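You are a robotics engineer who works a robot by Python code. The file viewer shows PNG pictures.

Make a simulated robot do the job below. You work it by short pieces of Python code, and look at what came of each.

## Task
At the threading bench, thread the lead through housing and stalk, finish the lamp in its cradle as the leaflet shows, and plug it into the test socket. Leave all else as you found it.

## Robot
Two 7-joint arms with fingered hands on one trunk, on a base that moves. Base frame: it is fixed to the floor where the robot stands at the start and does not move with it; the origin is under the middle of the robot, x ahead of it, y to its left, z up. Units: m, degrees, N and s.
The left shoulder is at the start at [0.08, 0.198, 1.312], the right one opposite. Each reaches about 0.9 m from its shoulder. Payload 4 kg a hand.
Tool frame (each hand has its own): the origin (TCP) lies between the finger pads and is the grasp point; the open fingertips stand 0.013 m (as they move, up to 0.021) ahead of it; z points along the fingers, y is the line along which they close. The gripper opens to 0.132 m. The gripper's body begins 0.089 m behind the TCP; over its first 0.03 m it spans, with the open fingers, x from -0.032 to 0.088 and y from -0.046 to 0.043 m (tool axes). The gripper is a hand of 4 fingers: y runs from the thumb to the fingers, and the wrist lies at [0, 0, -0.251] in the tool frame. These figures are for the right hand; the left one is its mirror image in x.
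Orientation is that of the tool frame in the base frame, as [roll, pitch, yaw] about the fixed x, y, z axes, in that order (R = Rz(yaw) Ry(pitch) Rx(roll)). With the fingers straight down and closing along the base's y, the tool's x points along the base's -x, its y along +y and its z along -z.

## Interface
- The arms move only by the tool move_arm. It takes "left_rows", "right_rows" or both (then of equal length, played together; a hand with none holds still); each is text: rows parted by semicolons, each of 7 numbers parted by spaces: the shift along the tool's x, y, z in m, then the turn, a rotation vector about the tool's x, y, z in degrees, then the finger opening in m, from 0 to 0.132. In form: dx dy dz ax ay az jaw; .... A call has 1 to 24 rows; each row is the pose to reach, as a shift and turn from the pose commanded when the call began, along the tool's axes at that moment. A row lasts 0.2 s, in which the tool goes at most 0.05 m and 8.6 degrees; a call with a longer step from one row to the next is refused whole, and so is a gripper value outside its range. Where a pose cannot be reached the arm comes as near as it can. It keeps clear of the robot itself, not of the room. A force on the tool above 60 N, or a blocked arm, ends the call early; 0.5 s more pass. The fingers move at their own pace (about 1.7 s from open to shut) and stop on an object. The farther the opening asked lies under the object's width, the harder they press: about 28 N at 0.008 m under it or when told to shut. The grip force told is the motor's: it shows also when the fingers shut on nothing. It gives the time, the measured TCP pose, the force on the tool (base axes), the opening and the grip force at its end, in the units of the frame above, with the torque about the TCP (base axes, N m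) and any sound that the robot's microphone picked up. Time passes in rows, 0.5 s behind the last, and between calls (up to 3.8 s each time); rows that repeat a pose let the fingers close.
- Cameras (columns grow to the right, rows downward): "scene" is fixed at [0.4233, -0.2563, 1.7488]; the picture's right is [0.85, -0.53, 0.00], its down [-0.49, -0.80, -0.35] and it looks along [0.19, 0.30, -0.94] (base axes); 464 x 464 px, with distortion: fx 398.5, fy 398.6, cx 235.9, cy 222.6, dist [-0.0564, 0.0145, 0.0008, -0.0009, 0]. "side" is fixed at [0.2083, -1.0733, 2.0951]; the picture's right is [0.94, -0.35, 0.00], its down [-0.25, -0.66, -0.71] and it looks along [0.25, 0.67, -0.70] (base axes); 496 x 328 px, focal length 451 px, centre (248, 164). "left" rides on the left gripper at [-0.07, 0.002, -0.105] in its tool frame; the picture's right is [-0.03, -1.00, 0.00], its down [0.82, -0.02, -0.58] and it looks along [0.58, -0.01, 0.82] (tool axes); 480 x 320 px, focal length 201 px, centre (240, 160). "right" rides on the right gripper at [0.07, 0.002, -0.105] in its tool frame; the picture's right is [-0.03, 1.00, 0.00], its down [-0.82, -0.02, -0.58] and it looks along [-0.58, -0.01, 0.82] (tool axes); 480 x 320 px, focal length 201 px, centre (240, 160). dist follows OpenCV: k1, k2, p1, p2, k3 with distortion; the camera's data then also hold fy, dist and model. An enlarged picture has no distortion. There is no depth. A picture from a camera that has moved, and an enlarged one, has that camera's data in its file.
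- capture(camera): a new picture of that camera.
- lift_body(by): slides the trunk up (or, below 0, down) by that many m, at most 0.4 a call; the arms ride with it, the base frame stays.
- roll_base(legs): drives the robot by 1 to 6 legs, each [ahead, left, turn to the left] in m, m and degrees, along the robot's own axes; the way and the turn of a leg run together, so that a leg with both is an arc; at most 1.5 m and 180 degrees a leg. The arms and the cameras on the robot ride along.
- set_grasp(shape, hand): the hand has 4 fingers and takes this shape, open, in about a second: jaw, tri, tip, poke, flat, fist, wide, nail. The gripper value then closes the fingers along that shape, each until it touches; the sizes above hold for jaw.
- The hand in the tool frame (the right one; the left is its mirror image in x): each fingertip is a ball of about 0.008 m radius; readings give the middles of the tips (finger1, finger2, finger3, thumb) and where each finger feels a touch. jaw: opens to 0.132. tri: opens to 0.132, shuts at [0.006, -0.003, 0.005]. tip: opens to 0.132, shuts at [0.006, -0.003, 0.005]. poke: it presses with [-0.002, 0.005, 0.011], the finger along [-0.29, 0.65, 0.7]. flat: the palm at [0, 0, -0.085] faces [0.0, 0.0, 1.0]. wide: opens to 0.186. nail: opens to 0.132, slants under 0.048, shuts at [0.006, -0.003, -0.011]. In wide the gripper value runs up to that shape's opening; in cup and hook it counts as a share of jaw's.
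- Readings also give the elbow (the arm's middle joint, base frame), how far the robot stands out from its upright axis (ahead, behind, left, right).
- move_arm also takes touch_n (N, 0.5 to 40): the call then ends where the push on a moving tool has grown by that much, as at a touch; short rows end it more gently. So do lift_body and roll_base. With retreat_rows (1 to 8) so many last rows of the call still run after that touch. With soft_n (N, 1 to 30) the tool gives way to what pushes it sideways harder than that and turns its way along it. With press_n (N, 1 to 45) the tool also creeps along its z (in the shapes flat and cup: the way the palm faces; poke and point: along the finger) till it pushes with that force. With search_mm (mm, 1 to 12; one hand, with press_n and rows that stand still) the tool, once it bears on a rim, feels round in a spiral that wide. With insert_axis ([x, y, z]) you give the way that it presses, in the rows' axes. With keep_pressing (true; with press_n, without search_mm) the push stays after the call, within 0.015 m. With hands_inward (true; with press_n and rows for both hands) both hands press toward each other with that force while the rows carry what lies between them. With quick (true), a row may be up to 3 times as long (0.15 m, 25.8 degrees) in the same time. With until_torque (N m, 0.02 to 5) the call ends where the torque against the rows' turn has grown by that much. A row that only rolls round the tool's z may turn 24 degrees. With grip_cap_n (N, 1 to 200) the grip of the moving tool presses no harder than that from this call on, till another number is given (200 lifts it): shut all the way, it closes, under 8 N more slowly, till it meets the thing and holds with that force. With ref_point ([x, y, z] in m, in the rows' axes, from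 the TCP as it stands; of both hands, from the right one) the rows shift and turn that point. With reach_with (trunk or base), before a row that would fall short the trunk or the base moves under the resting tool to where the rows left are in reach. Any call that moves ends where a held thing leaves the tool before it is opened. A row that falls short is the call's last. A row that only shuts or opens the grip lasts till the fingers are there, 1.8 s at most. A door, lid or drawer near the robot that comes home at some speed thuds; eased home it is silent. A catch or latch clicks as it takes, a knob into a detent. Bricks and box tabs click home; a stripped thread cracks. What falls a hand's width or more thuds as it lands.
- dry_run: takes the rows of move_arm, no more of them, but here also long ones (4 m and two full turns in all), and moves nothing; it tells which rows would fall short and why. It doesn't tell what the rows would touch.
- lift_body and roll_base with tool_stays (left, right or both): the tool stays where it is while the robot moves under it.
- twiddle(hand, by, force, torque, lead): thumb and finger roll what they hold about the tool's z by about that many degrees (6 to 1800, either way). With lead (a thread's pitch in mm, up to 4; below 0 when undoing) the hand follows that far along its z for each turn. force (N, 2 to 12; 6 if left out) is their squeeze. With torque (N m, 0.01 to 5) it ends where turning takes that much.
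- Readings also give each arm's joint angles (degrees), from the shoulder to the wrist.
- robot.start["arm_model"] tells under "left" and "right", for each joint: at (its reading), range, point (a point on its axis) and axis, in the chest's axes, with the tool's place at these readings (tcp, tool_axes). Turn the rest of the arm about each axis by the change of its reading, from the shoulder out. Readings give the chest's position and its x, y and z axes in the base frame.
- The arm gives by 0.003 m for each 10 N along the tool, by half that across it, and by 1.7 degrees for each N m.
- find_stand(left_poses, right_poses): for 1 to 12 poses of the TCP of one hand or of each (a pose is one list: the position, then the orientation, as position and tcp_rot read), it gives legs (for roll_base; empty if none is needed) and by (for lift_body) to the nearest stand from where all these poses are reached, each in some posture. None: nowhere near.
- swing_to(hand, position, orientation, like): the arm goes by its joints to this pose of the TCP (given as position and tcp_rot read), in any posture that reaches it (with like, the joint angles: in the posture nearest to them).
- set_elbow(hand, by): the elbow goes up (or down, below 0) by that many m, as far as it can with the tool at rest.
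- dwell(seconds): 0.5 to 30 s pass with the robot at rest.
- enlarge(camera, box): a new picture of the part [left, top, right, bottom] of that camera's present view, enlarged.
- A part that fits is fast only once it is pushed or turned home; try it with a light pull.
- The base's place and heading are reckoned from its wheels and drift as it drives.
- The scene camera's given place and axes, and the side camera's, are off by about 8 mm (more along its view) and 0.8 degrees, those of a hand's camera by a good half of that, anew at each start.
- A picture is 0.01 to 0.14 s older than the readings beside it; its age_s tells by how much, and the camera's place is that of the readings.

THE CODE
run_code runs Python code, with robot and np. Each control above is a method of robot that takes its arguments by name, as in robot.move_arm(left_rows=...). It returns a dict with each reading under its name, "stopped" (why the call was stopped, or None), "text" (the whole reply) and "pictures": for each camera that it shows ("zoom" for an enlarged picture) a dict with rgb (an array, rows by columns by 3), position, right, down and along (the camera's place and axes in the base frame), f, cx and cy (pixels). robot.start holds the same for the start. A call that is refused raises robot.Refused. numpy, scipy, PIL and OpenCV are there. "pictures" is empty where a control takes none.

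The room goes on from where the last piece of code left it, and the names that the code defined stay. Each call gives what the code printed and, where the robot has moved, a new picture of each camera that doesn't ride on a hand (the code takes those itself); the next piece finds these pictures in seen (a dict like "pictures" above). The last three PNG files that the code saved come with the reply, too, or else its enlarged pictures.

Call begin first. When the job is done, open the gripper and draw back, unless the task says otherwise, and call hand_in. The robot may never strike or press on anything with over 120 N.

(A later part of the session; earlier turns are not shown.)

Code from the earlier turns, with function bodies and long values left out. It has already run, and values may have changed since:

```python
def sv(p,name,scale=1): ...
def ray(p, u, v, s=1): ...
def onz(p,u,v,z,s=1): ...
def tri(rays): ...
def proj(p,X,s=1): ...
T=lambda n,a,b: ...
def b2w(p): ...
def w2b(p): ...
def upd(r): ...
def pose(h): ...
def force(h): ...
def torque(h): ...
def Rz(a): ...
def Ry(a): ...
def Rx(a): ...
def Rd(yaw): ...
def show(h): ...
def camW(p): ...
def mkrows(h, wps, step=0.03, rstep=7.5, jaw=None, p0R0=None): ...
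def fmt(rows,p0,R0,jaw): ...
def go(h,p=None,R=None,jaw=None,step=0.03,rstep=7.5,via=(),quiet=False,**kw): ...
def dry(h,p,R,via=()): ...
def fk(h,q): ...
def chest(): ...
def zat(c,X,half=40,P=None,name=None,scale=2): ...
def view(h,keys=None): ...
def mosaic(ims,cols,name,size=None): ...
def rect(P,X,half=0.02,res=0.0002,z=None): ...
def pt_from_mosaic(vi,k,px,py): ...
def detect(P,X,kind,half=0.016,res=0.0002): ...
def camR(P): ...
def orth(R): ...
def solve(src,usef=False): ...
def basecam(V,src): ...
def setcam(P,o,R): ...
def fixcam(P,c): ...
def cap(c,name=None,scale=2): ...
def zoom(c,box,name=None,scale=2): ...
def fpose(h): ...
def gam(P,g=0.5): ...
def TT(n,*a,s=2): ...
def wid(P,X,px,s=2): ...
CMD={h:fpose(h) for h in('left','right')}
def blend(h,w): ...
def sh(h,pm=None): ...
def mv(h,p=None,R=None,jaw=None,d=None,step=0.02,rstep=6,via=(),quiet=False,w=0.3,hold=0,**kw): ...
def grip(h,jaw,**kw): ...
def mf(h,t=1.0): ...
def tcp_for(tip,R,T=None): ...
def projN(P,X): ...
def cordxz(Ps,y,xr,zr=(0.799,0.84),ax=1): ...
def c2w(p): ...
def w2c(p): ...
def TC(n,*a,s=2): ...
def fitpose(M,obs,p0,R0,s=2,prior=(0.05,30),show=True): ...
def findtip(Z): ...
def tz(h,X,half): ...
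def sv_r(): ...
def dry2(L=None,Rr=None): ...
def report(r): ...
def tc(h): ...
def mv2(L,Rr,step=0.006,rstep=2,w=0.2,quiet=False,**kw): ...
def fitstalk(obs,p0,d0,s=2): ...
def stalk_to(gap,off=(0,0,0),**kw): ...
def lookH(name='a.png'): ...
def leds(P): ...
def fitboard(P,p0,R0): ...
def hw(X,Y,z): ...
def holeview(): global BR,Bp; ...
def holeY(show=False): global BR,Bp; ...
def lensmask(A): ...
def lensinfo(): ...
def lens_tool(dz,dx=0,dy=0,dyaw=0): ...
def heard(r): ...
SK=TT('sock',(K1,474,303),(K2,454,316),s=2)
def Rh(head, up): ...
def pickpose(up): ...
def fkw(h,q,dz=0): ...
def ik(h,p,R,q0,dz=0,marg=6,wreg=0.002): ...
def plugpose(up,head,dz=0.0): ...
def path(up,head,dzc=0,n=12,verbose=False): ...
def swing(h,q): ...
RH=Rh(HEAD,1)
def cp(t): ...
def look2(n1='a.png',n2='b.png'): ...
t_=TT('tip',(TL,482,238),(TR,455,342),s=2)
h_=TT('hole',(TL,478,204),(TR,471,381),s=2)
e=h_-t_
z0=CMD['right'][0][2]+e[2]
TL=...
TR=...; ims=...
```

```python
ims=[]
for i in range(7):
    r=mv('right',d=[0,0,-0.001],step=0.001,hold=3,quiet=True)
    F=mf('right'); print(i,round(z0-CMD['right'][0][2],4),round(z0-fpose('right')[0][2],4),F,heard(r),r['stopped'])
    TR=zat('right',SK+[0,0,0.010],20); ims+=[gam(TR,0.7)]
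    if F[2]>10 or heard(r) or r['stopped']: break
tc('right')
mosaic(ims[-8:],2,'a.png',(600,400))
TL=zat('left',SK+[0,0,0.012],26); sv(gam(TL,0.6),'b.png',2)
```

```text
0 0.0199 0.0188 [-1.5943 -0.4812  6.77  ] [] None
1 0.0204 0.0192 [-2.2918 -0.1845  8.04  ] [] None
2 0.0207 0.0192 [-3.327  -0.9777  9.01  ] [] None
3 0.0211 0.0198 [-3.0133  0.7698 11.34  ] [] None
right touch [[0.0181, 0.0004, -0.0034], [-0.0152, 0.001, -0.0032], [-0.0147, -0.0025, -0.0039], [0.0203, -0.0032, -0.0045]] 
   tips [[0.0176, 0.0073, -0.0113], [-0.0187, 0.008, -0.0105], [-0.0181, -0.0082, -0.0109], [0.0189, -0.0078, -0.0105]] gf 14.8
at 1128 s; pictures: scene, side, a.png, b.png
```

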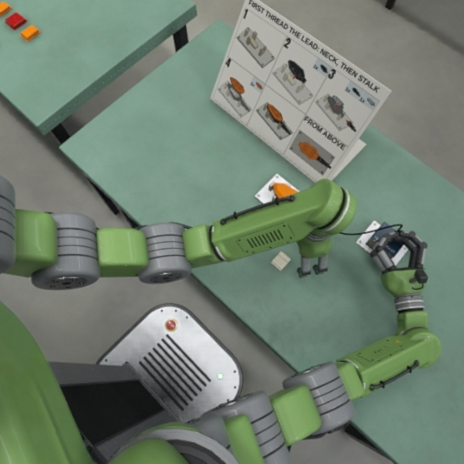

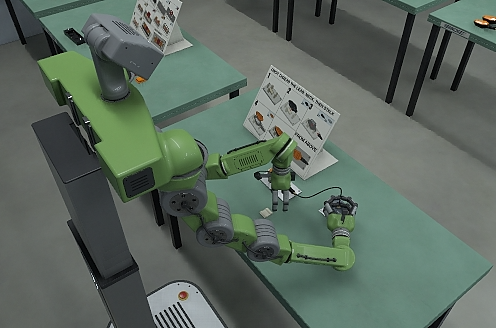

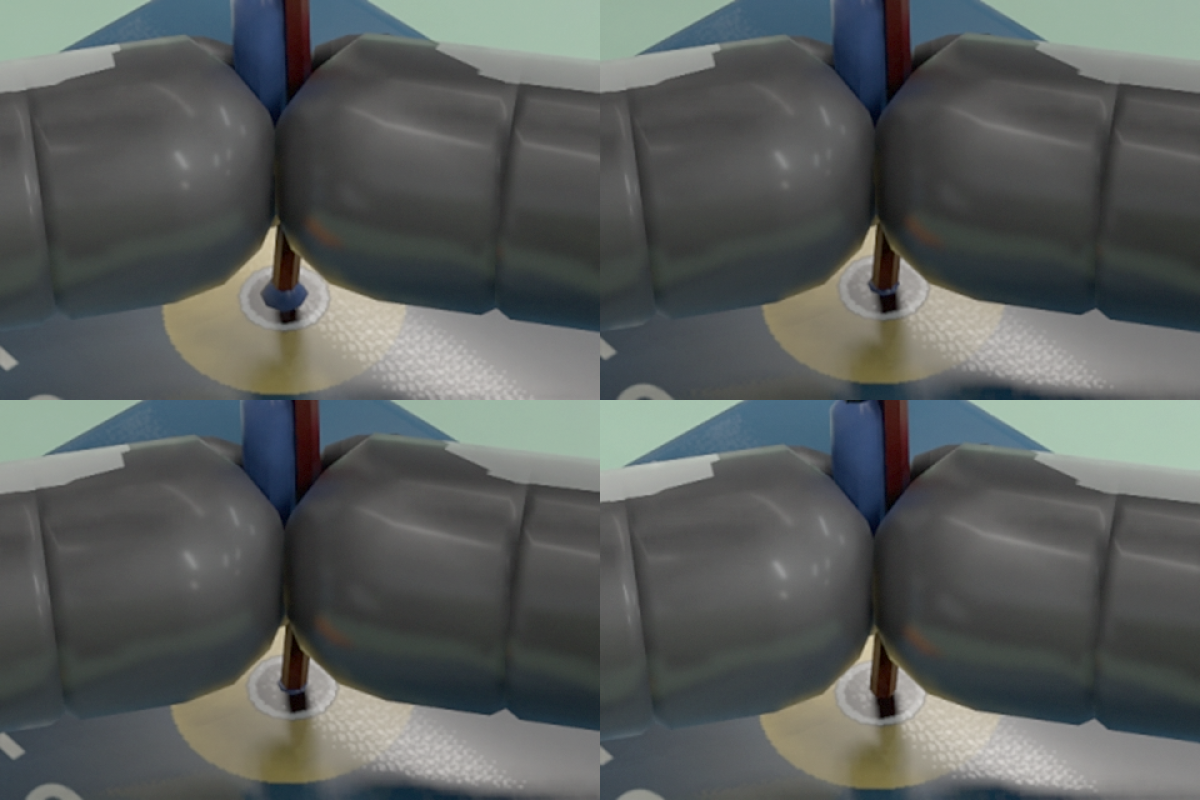

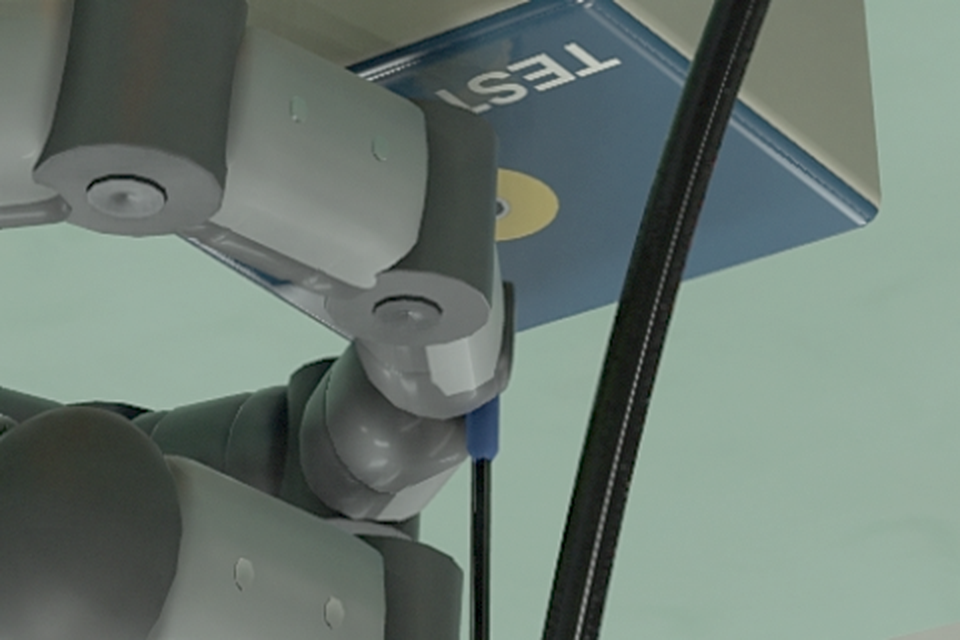

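```python
ims=[]
r=mv('right',d=[-0.0006,0,0],step=0.001,hold=3,quiet=True); print(mf('right'),round(z0-fpose('right')[0][2],4))
for i in range(4):
    r=mv('right',d=[-0.0002,0,-0.001],step=0.001,hold=3,quiet=True)
    F=mf('right'); print(i,round(z0-CMD['right'][0][2],4),round(z0-fpose('right')[0][2],4),F,torque('right'),heard(r),r['stopped'])
    TR=zat('right',SK+[0,0,0.010],20); ims+=[gam(TR,0.7)]
    if F[2]>15 or heard(r) or r['stopped']: break
tc('right')
mosaic(ims[-8:],2,'a.png',(600,400))
```

```text
[-3.316   0.6011 10.86  ] 0.0201
0 0.0216 0.0213 [-4.4693 -0.1301 13.07  ] [ 0.1511  0.0637 -0.01  ] [] None
1 0.0222 0.0214 [-4.6074 -0.5384 13.12  ] [ 0.1633  0.0709 -0.01  ] [] None
2 0.023 0.0227 [-2.6121  0.0133 13.23  ] [0.1532 0.0322 0.03  ] [] None
3 0.0243 0.025 [-2.4735  0.4628  9.92  ] [ 0.2128 -0.0558 -0.01  ] [] None
right touch [[0.0194, 0.0015, -0.0036], [-0.015, 0.0022, -0.0038], [-0.0144, -0.0027, -0.0038], [0.02, -0.0029, -0.0038]] 
   tips [[0.0176, 0.0073, -0.0113], [-0.0187, 0.008, -0.0105], [-0.0181, -0.0082, -0.0109], [0.0189, -0.0078, -0.0105]] gf 14.9
at 1138 s; pictures: scene, side, a.png
```

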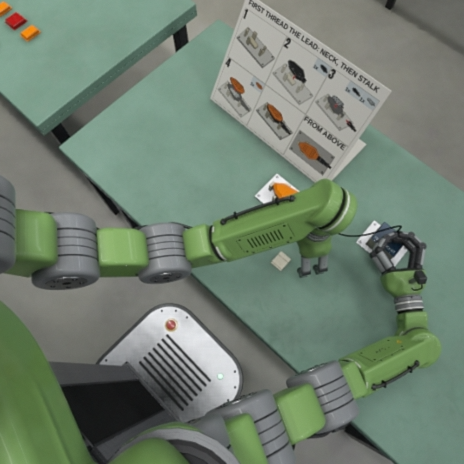

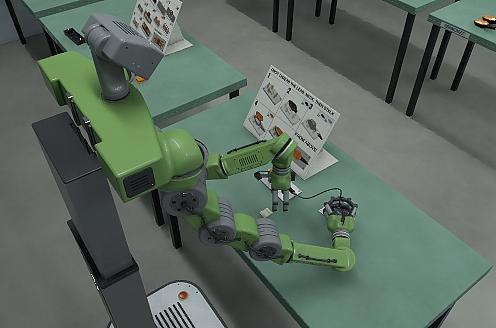

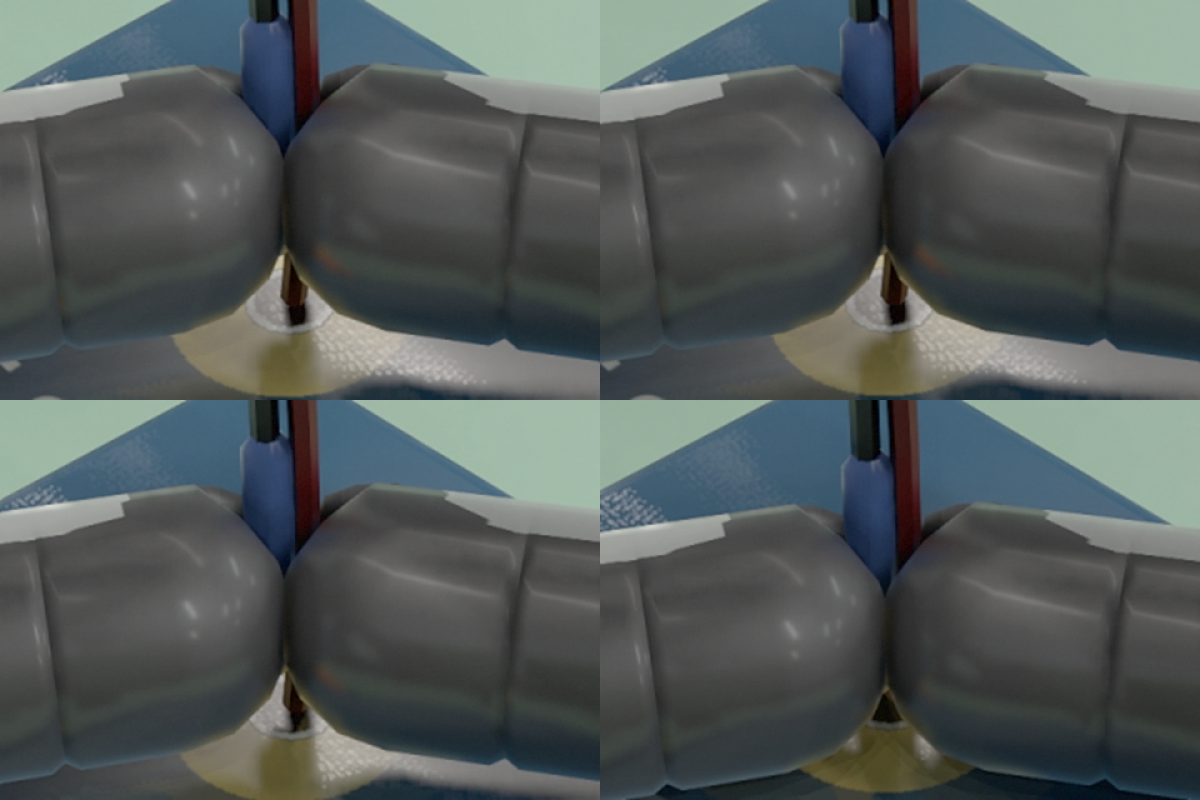

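```python
for i in range(3):
    r=mv('right',d=[-0.0002,0,0.0008],step=0.001,hold=3,quiet=True)
    F=mf('right'); print(i,round(z0-fpose('right')[0][2],4),F,torque('right'),heard(r))
    if F[2]<1.5: break
r=grip('right',0.012,hold=6); print(mf('right'),torque('right'),heard(r)); tc('right')
TR=zat('right',SK+[0,0,0.02],40); sv(gam(TR,0.7),'a.png',2)
r=mv('right',d=[0,0,0.012],step=0.003,hold=3); print(mf('right'),torque('right'),heard(r)); tc('right')
TR=zat('right',SK+[0,0,0.02],40); sv(gam(TR,0.7),'b.png',2)
TL=zat('left',SK+[0,0,0.02],30); sv(gam(TL,0.6),'c.png',2)
```

```text
0 0.0249 [-1.6943  0.5169  9.08  ] [ 0.225  -0.0487  0.01  ] []
1 0.0252 [-1.1961  0.6033  6.95  ] [ 0.1614 -0.094   0.    ] []
2 0.025 [-0.6871 -0.0575  5.01  ] [ 0.1706 -0.1378 -0.01  ] []
right p [ 0.6654 -0.2097  0.8788] z [0.666 0.746 0.014] x [-0.007 -0.012  1.   ] gap 0.0115 gf 0.1 F [ 0.  -0.2 -1. ] q [25, 24, 13, 26, 124, -90, 0]
[-0.0926 -0.0377 -0.11  ] [ 0.0071 -0.0122  0.02  ] []
right touch None 
   tips [[0.0182, 0.0138, -0.011], [-0.0178, 0.0141, -0.0106], [-0.0176, -0.0141, -0.0115], [0.0188, -0.0142, -0.0113]] gf 0.1
right p [ 0.6637 -0.208   0.8883] z [ 0.666  0.746 -0.001] x [ 0.001 -0.     1.   ] gap 0.0115 gf 0.1 F [ 0.1 -0.5  0.5] q [25, 19, 18, 30, 122, -89, 4]
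[-0.0815  0.0834 -0.29  ] [-0.0219 -0.0046  0.    ] []
right touch None 
   tips [[0.0182, 0.0138, -0.011], [-0.0178, 0.0141, -0.0106], [-0.0176, -0.0141, -0.0115], [0.0188, -0.0142, -0.0113]] gf 0.1
at 1151 s; pictures: scene, side, a.png, b.png, c.png
```

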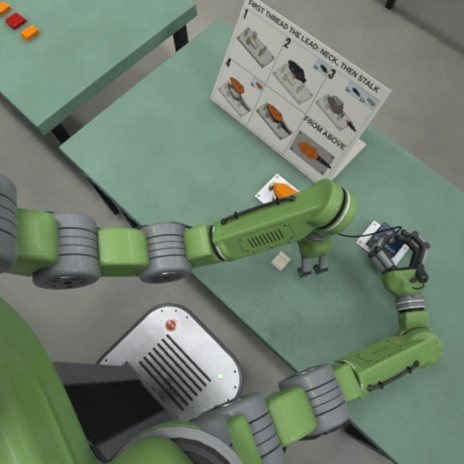

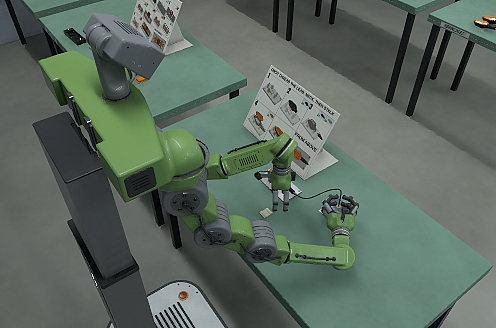

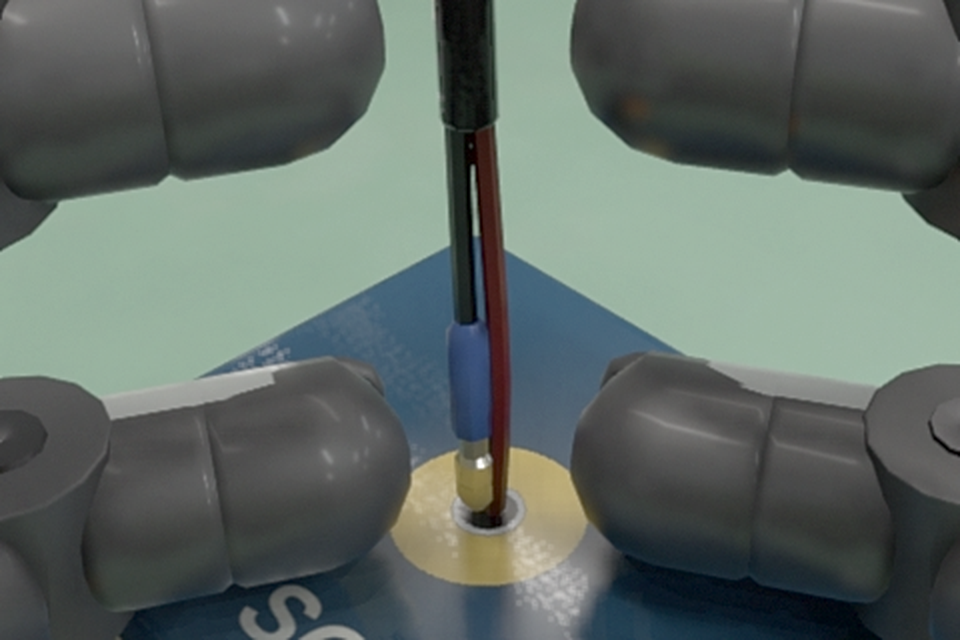

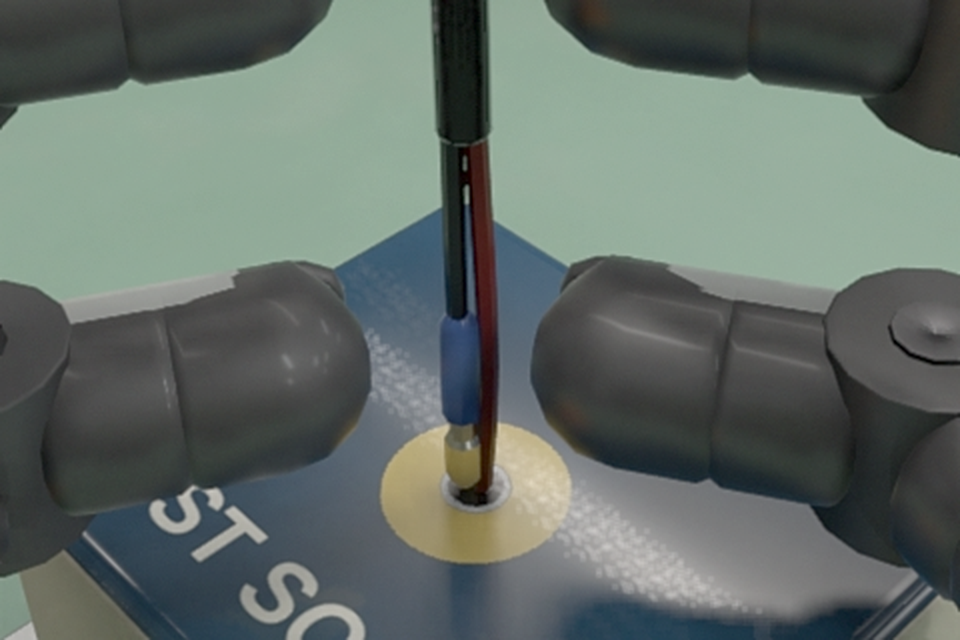

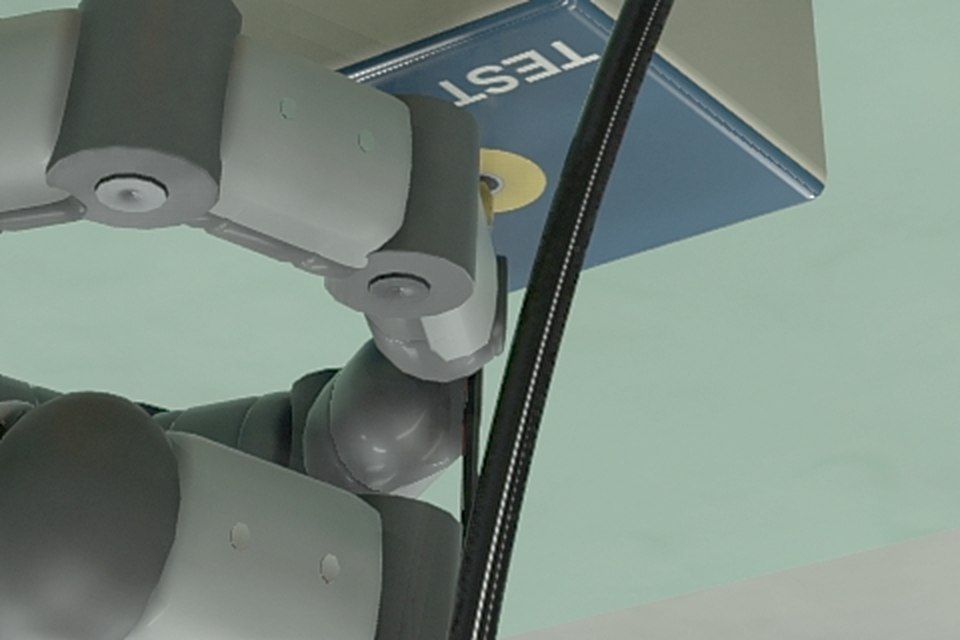

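```python
yT=RH[:,1]; zT=RH[:,2]
r=mv('right',CMD['right'][0]+0.001*yT+[0,0,-0.002],RH,step=0.001,hold=3)
r=grip('right',0.0,hold=10,grip_cap_n=12); print(mf('right'),torque('right')); tc('right')
TR=zat('right',SK+[0,0,0.02],40); sv(gam(TR,0.7),'a.png',2)
F=mf('right'); Tq=torque('right'); print('tool F',RH.T@F,'tool T',RH.T@Tq)
```

```text
right p [ 0.6653 -0.2085  0.8869] z [ 0.666  0.746 -0.   ] x [ 0.001 -0.     1.   ] gap 0.0115 gf 0.1 F [0.5 0.9 0.9] q [25, 20, 17, 29, 122, -89, 3]
right p [ 0.6642 -0.2094  0.8874] z [ 0.667  0.745 -0.   ] x [ 0. -0.  1.] gap 0.0 gf 11.5 F [-2.1 -3.   0.5] q [25, 20, 17, 29, 122, -89, 3]
[-1.2548 -1.7488  0.1   ] [-0.0147 -0.0168  0.01  ]
right touch [[0.0157, 0.0026, -0.0042], [-0.0191, 0.0018, -0.003], [-0.0178, -0.0018, -0.0043], [0.0175, -0.0023, -0.0034]] 
   tips [[0.0177, 0.0072, -0.0108], [-0.0184, 0.0069, -0.0111], [-0.0181, -0.0079, -0.0107], [0.0196, -0.0082, -0.0112]] gf 11.5
tool F [ 0.19    0.4094 -2.2757] tool T [ 0.     -0.0181  0.0132]
at 1157 s; pictures: scene, side, a.png
```

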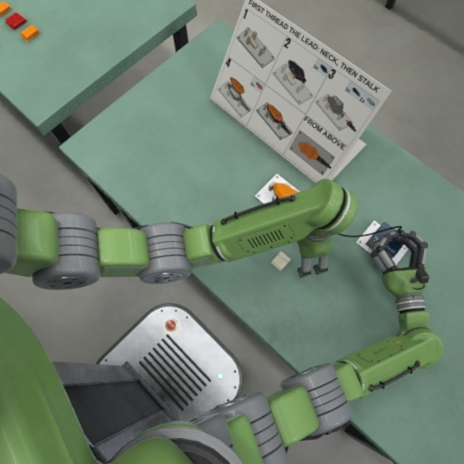

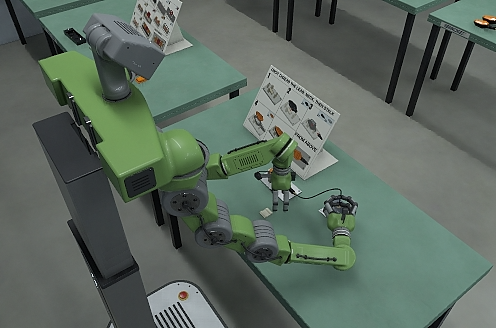

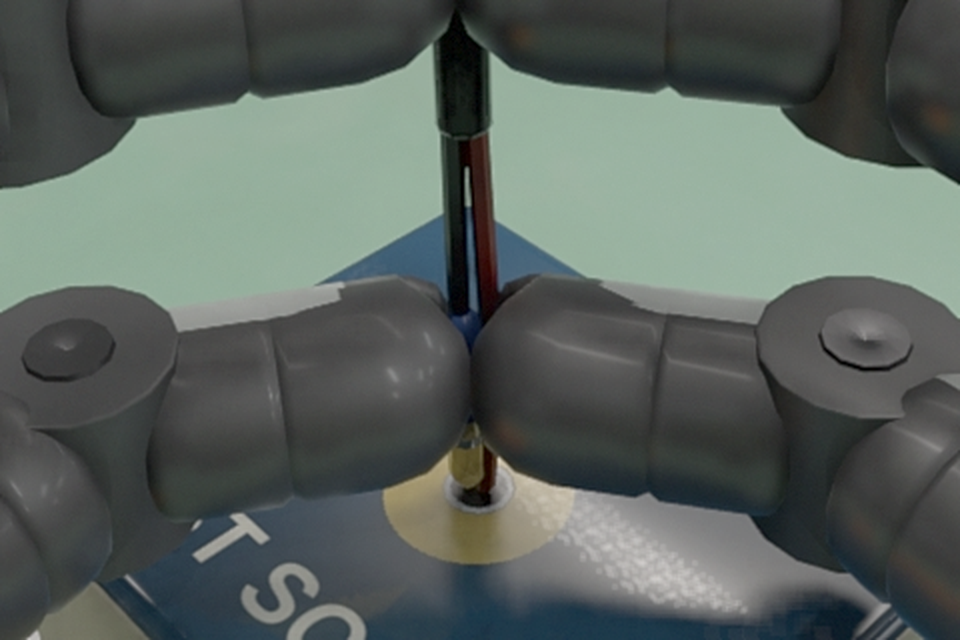

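```python
def stepr(d,hold=5):
    r=mv('right',d=d,step=0.001,hold=hold,quiet=True,w=0.0)
    F=mf('right'); p=fpose('right')[0]
    print(np.round(d,4),'z',round(p[2],4),'toolF',(RH.T@F).round(1),'T',(RH.T@torque('right')).round(3),heard(r),r['stopped'])
    return r,F
r,F=stepr(-0.0008*zT)
ims=[]
for i in range(6):
    lat=np.array([F[0],F[1],0])*0.0002
    r,F=stepr(lat+[0,0,-0.001])
    TR=zat('right',SK+[0,0,0.006],14); ims+=[gam(TR,0.7)]
    if F[2]>8 or heard(r) or r['stopped']: break
tc('right')
mosaic(ims,2,'a.png',(600,400))
```

```text
[-0.0005 -0.0006 -0.    ] z 0.8872 toolF [ 1.1  1.2 -1. ] T [ 0.    -0.005  0.009] [] None
[ 0.     -0.0003 -0.001 ] z 0.8874 toolF [ 3.3  0.1 -1.3] T [ 0.    -0.076 -0.005] [] None
[-0.0002 -0.0002 -0.001 ] z 0.8869 toolF [ 4.7  0.3 -1. ] T [ 0.01  -0.067  0.021] [] None
[-0.0001 -0.0002 -0.001 ] z 0.885 toolF [ 3.3  0.3 -1.1] T [ 0.    -0.076 -0.005] [] None
[-0.0001 -0.0002 -0.001 ] z 0.8841 toolF [ 5.1 -1.4 -0.7] T [-0.01  -0.05   0.053] [] None
[-0.0003  0.0001 -0.001 ] z 0.8843 toolF [ 4.6 -1.2 -0.8] T [-0.02  -0.01   0.062] [] None
[-0.0003  0.     -0.001 ] z 0.8827 toolF [ 4.2  0.5 -0.6] T [ 0.01  -0.049  0.008] [] None
right touch [[0.0158, 0.0015, -0.0034], [-0.0193, 0.0014, -0.0041], [-0.0186, -0.001, -0.0041], [0.0161, -0.0014, -0.004]] 
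   tips [[0.0184, 0.0072, -0.0102], [-0.0174, 0.0071, -0.0097], [-0.0186, -0.0084, -0.0097], [0.0193, -0.0072, -0.0115]] gf 12.3
at 1175 s; pictures: scene, side, a.png
```

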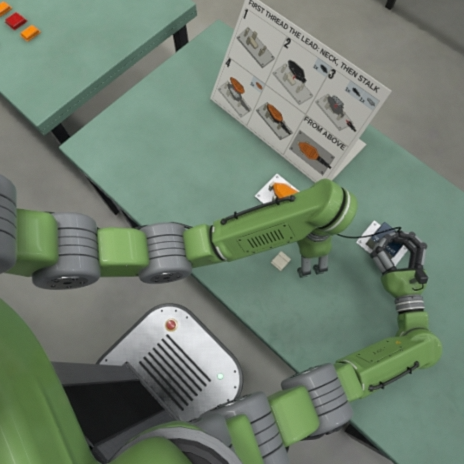

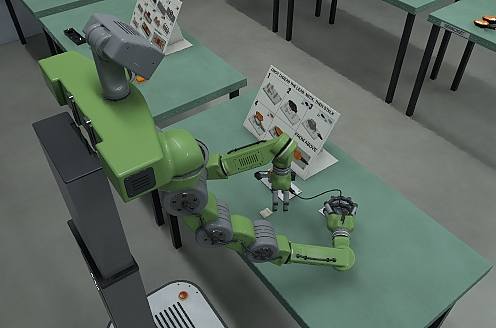

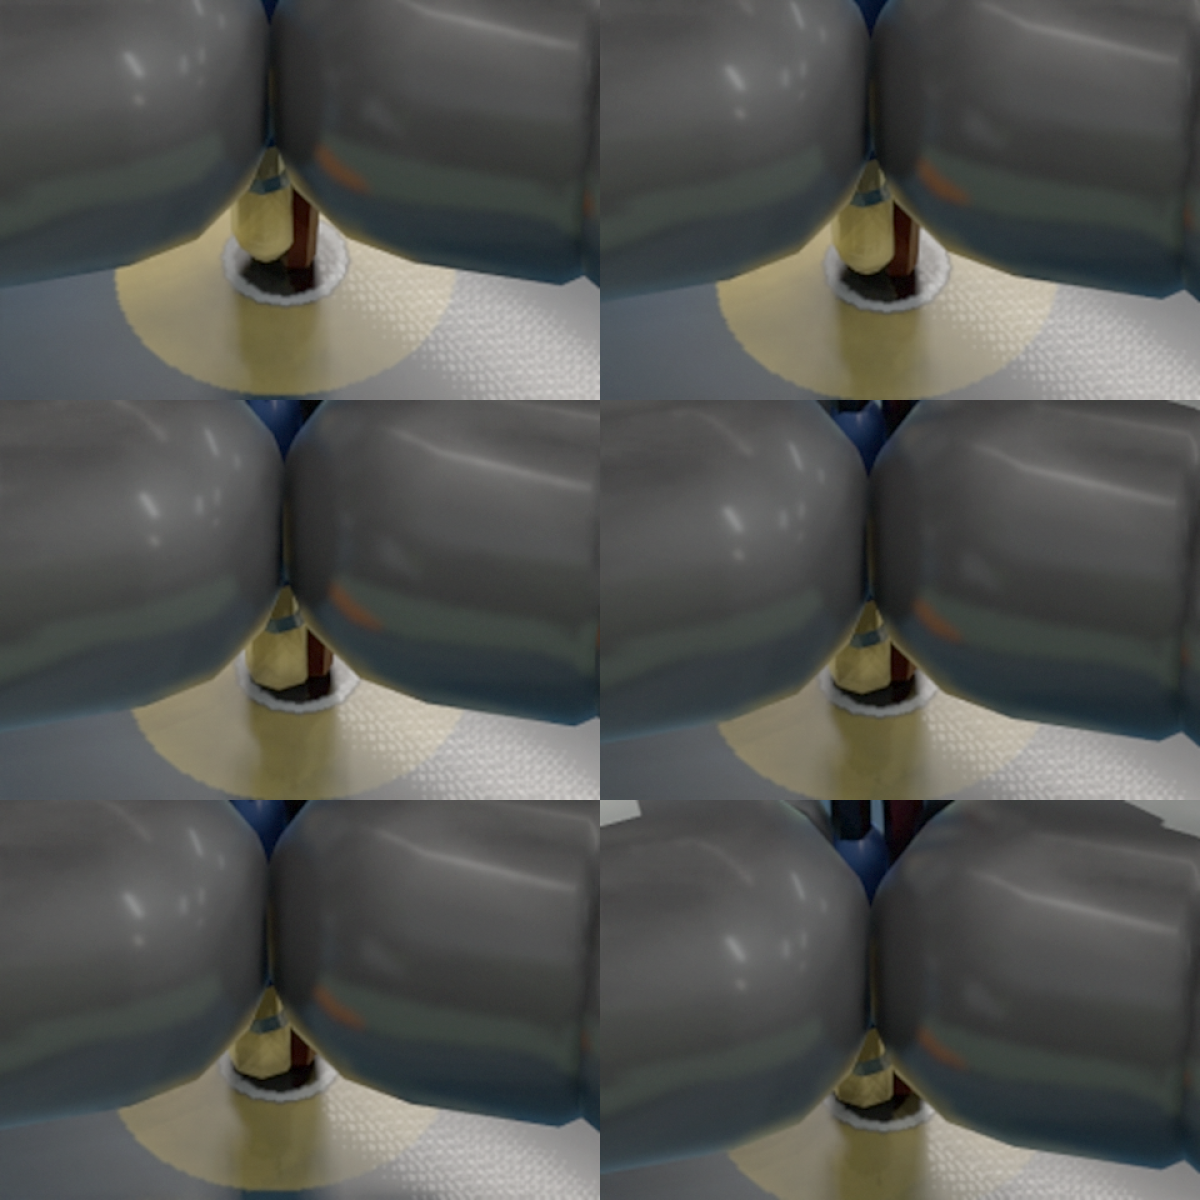

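```python
r,F=stepr([0,0,0.0012])
r=grip('right',0.012,hold=6); CMD['right']=(fpose('right')[0],CMD['right'][1])
pc=CMD['right'][0].copy(); print(pc)
r=mv('right',[pc[0],pc[1],0.8955],RH,step=0.003,hold=3)
TR=zat('right',SK+[0,0,0.03],55); sv(gam(TR,0.7),'a.png',2)
r=grip('right',0.0,hold=10,grip_cap_n=14); print(RH.T@mf('right'),RH.T@torque('right')); tc('right')
TR=zat('right',SK+[0,0,0.03],55); sv(gam(TR,0.7),'b.png',2)
```

```text
[0.     0.     0.0012] z 0.8832 toolF [ 1.6  1.2 -0.4] T [-0.02  -0.044 -0.045] [] None
right p [ 0.6642 -0.21    0.8826] z [ 0.67   0.743 -0.004] x [0.003 0.002 1.   ] gap 0.012 gf 0.0 F [0.2 0.7 0. ] q [25, 21, 16, 29, 122, -89, 2]
[ 0.6642 -0.21    0.8826]
right p [ 0.6643 -0.2103  0.8949] z [ 0.669  0.743 -0.005] x [0.004 0.003 1.   ] gap 0.012 gf 0.0 F [-0.2 -0.1 -1. ] q [25, 18, 19, 32, 121, -88, 5]
right p [ 0.664  -0.2105  0.8946] z [ 0.669  0.743 -0.005] x [0.005 0.003 1.   ] gap 0.0002 gf 14.1 F [-4.2 -0.9  1. ] q [25, 18, 19, 32, 121, -88, 5]
[ 0.78   -1.746  -2.3078] [-0.01   -0.0502  0.0754]
right touch [None, [-0.0177, 0.0015, -0.0033], [-0.0188, -0.0021, -0.0024], None] 
   tips [[0.0182, 0.0038, -0.0125], [-0.0178, 0.0064, -0.0098], [-0.018, -0.0076, -0.0098], [0.0193, -0.0051, -0.0122]] gf 14.3
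at 1186 s; pictures: scene, side, a.png, b.png
```

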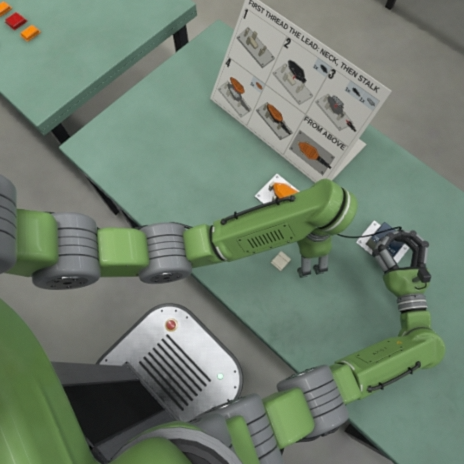

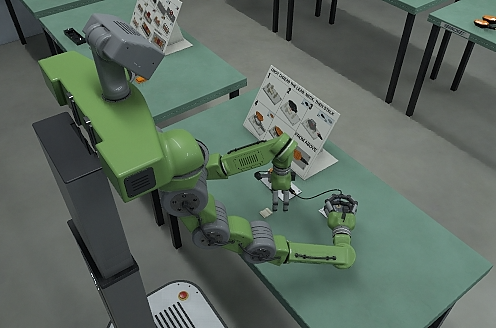

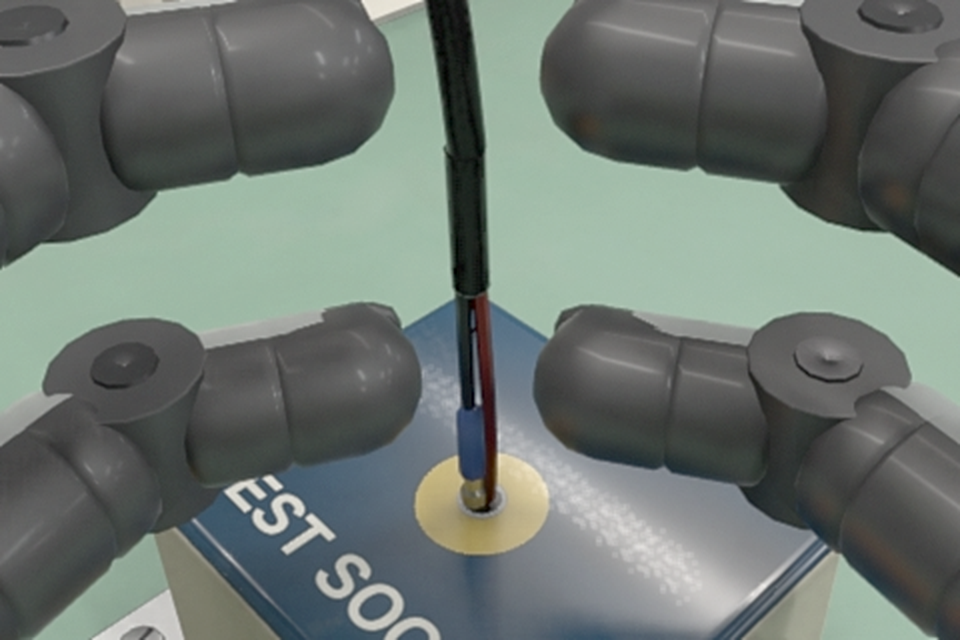

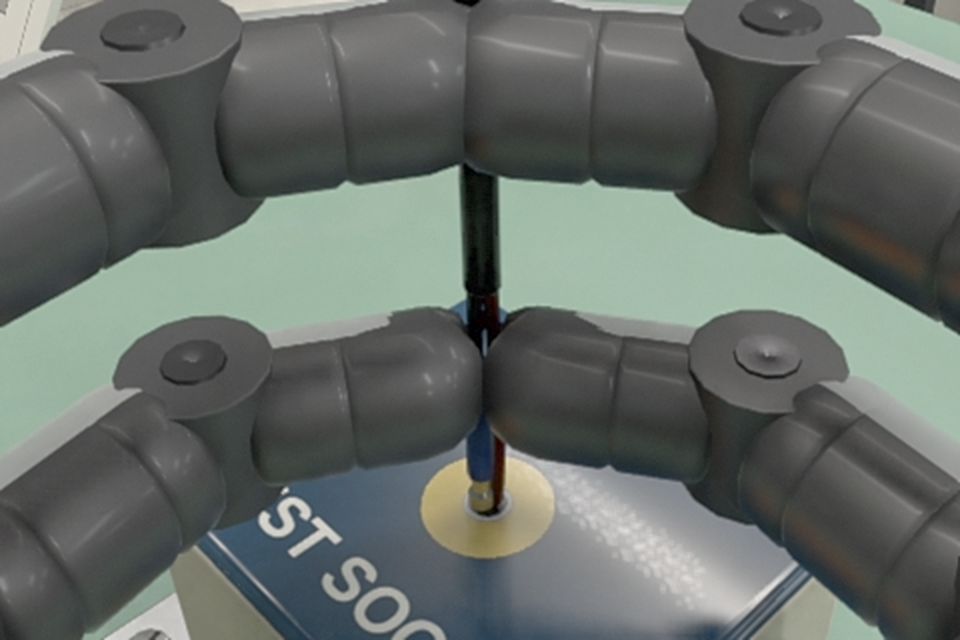

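```python
r=grip('right',0.012,hold=6); 
r=mv('right',d=0.003*zT-0.0004*yT,step=0.001,hold=3)
r=grip('right',0.0,hold=10,grip_cap_n=14); F=mf('right'); print(RH.T@F,RH.T@torque('right')); tc('right')
ims=[]
for i in range(12):
    lat=np.array([F[0],F[1],0])*0.00012
    r,F=stepr(lat+[0,0,-0.0012],hold=4)
    TR=zat('right',SK+[0,0,0.012],26); ims+=[gam(TR,0.7)]
    if F[2]>9 or heard(r) or r['stopped'] or fpose('right')[0][2]<0.882: break
tc('right')
mosaic(ims[-9:],3,'a.png',(480,320))
```

```text
right p [ 0.6651 -0.21    0.8946] z [ 0.669  0.743 -0.005] x [0.004 0.003 1.   ] gap 0.0116 gf 0.1 F [0.5 0.3 1.2] q [25, 18, 19, 31, 121, -88, 5]
right p [ 0.6666 -0.2067  0.8954] z [ 0.669  0.744 -0.005] x [0.003 0.003 1.   ] gap 0.0116 gf 0.1 F [ 0.3  0.  -1. ] q [25, 18, 19, 32, 121, -88, 5]
right p [ 0.6662 -0.2068  0.8952] z [ 0.669  0.743 -0.006] x [0.005 0.003 1.   ] gap 0.0 gf 4.6 F [-0.1  0.2  0.6] q [25, 18, 19, 32, 121, -88, 5]
[ 0.68   -0.2554 -1.0096] [ 0.     -0.0401 -0.0095]
right touch [None, [-0.0184, 0.0015, -0.0073], [-0.0178, -0.0017, -0.0074], None] 
   tips [[0.0177, 0.0067, -0.0102], [-0.0182, 0.0064, -0.0118], [-0.0181, -0.0086, -0.0109], [0.0185, -0.0069, -0.0102]] gf 4.9
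[-0.0001 -0.0001 -0.0012] z 0.8952 toolF [ 0.3 -0.4 -1.2] T [-0.01  -0.041  0.035] [] None
[-0.0001 -0.0001 -0.0012] z 0.8953 toolF [ 4.4 -0.4 -0.9] T [ 0.    -0.099  0.039] [] None
[-0.0001 -0.     -0.0012] z 0.894 toolF [ 4.8 -0.8 -1. ] T [ 0.03  -0.054  0.062] [] None
[-0.0002 -0.     -0.0012] z 0.8913 toolF [ 4.5 -0.8 -0.6] T [-0.01  -0.076  0.017] [] None
[-0.0001  0.     -0.0012] z 0.8909 toolF [ 4.9 -0.4  0.2] T [-0.01  -0.058  0.026] [] None
  > heard: snap
[-0.      0.     -0.0012] z 0.8904 toolF [ 4.2  0.  -0.8] T [ 0.    -0.023  0.044] ['heard: snap'] None
right touch [None, [-0.019, 0.0017, -0.0068], [-0.0189, -0.0021, -0.0066], None] 
   tips [[0.0185, 0.0077, -0.0102], [-0.0182, 0.0064, -0.0118], [-0.0181, -0.0086, -0.0109], [0.0185, -0.0069, -0.0102]] gf 4.8
at 1207 s; pictures: scene, side, a.png
```

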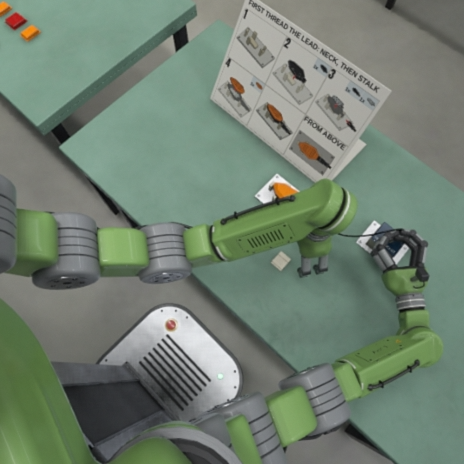

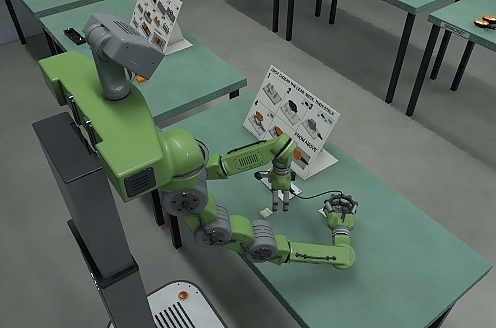

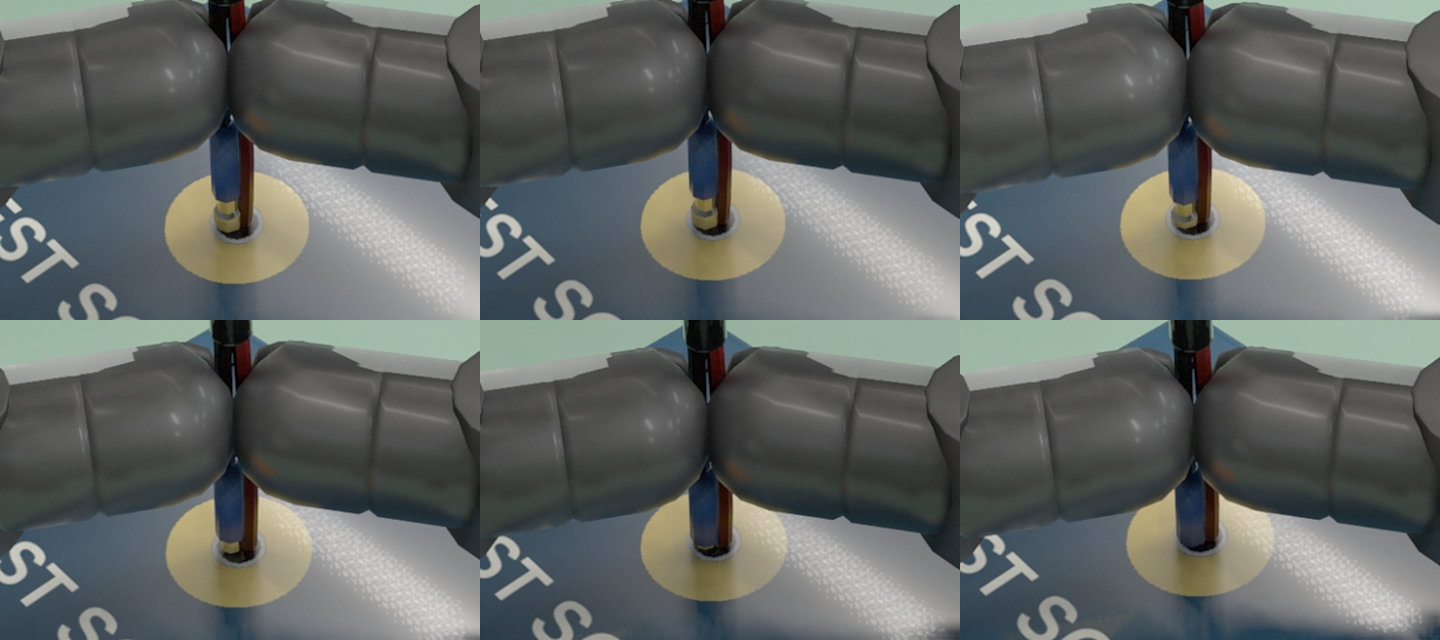

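```python
ims=[]
for i in range(3):
    r,F=stepr([0,0,-0.0008],hold=4)
    if F[2]>7: break
TR=zat('right',SK+[0,0,0.008],18); ims+=[gam(TR,0.7)]
for i in range(9):
    r,F=stepr([0,0,0.0009],hold=4)
    if F[2]<-2.5 or heard(r): break
TR=zat('right',SK+[0,0,0.008],18); ims+=[gam(TR,0.7)]
tc('right')
mosaic(ims,2,'a.png',(720,480))
```

```text
[ 0.      0.     -0.0008] z 0.8899 toolF [ 4.5 -0.3 -0.8] T [-0.02  -0.094  0.008] [] None
[ 0.      0.     -0.0008] z 0.8881 toolF [ 4.8 -0.1 -0.7] T [-0.01  -0.103  0.003] [] None
[ 0.      0.     -0.0008] z 0.8881 toolF [ 5.2 -0.4 -0.4] T [ 0.03  -0.059  0.071] [] None
[0.     0.     0.0009] z 0.8881 toolF [ 5.4 -0.5 -0.9] T [-0.02  -0.076  0.017] [] None
[0.     0.     0.0009] z 0.888 toolF [ 3.5 -0.2 -0.5] T [ 0.02  -0.098 -0.006] [] None
[0.     0.     0.0009] z 0.8879 toolF [ 1.6  0.7 -0.5] T [-0.01  -0.017 -0.032] [] None
[0.     0.     0.0009] z 0.8884 toolF [-0.1 -0.6 -0.9] T [0.02  0.031 0.027] [] None
[0.     0.     0.0009] z 0.8884 toolF [ 0.1 -0.5 -0.7] T [0.    0.017 0.032] [] None
[0.     0.     0.0009] z 0.8895 toolF [-0.   0.1 -0.6] T [-0.02  -0.013 -0.018] [] None
[0.     0.     0.0009] z 0.8917 toolF [ 0.1  0.5 -0.7] T [-0.03   0.054 -0.04 ] [] None
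[0.     0.     0.0009] z 0.8917 toolF [-0.2  0.8 -0.7] T [0.    0.004 0.013] [] None
[0.     0.     0.0009] z 0.893 toolF [-0.   0.5 -0.8] T [-0.03   0.018 -0.013] [] None
right touch [None, [-0.0188, 0.0017, -0.0064], [-0.0177, -0.0024, -0.007], None] 
   tips [[0.0185, 0.0077, -0.0102], [-0.018, 0.0081, -0.0108], [-0.0175, -0.0073, -0.0116], [0.0187, -0.007, -0.01]] gf 5.4
at 1233 s; pictures: scene, side, a.png
```

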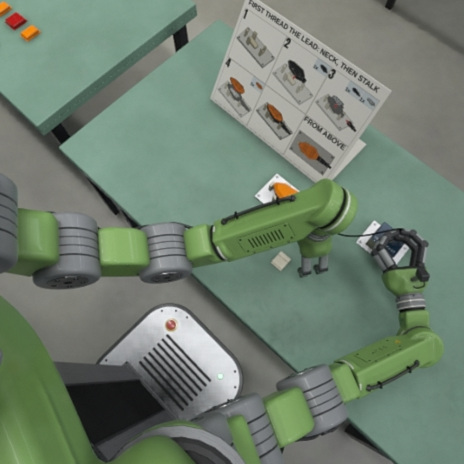

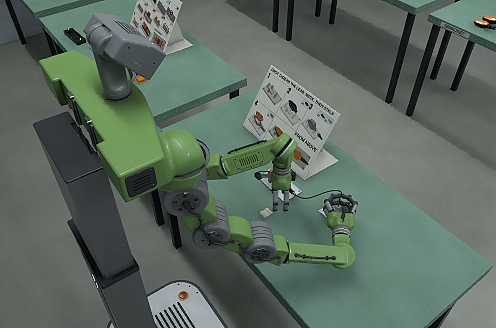

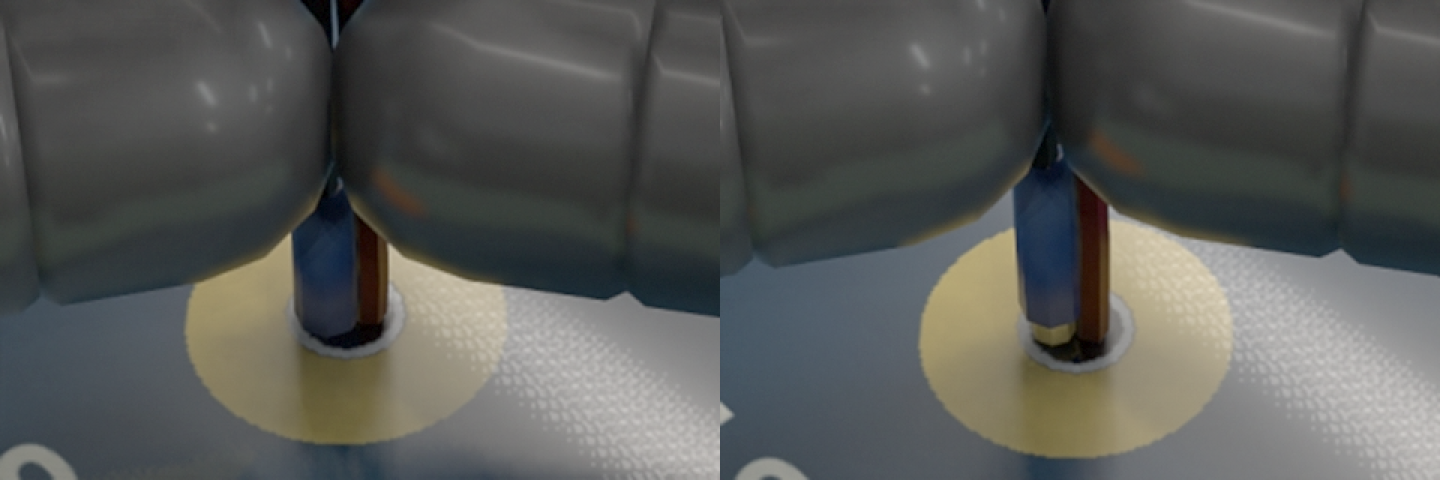

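```python
ims=[]
for i in range(16):
    lat=np.array([F[0],F[1],0])*0.0001
    r,F=stepr(lat+[0,0,-0.0012],hold=4)
    TR=zat('right',SK+[0,0,0.016],34); ims+=[gam(TR,0.7)]
    if F[2]>9 or r['stopped'] or fpose('right')[0][2]<0.8818: break
tc('right')
mosaic(ims[-9:],3,'a.png',(480,320))
```

```text
[-0.     -0.0001 -0.0012] z 0.8924 toolF [ 2.6 -0.2 -0.9] T [ 0.01  -0.049  0.008] [] None
[-0.0001 -0.0001 -0.0012] z 0.8911 toolF [ 4.5 -0.6 -0.6] T [ 0.01  -0.041  0.058] [] None
[-0.0001 -0.     -0.0012] z 0.8908 toolF [ 4.9 -0.9 -1.1] T [ 0.01  -0.085  0.012] [] None
[-0.0001 -0.     -0.0012] z 0.8902 toolF [ 4.7 -0.7 -1.4] T [ 0.03  -0.054  0.062] [] None
[-0.0001 -0.0001 -0.0012] z 0.8896 toolF [ 4.8 -0.5 -0.8] T [ 0.    -0.041  0.058] [] None
[-0.0001 -0.     -0.0012] z 0.8883 toolF [ 4.7  0.1 -1.4] T [ 0.01  -0.013 -0.018] [] None
[-0.0001 -0.0001 -0.0012] z 0.8872 toolF [ 5.5 -0.5 -1. ] T [ 0.01  -0.023  0.044] [] None
[-0.0001 -0.     -0.0012] z 0.8867 toolF [ 7.4 -1.  -0.4] T [-0.02  -0.018  0.036] [] None
[-0.0001  0.     -0.0012] z 0.8873 toolF [ 8.9 -1.6 -0.8] T [-0.03  -0.068  0.066] [] None
[-0.0002  0.     -0.0012] z 0.8867 toolF [11.1 -2.  -0.9] T [ 0.    -0.113  0.11 ] [] None
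right touch [None, [-0.0191, 0.0022, -0.0064], [-0.0203, -0.0018, -0.0059], None] 
   tips [[0.0169, 0.0082, -0.0085], [-0.0177, 0.0065, -0.0104], [-0.018, -0.0078, -0.0117], [0.0187, -0.007, -0.01]] gf 5.1
at 1256 s; pictures: scene, side, a.png
```

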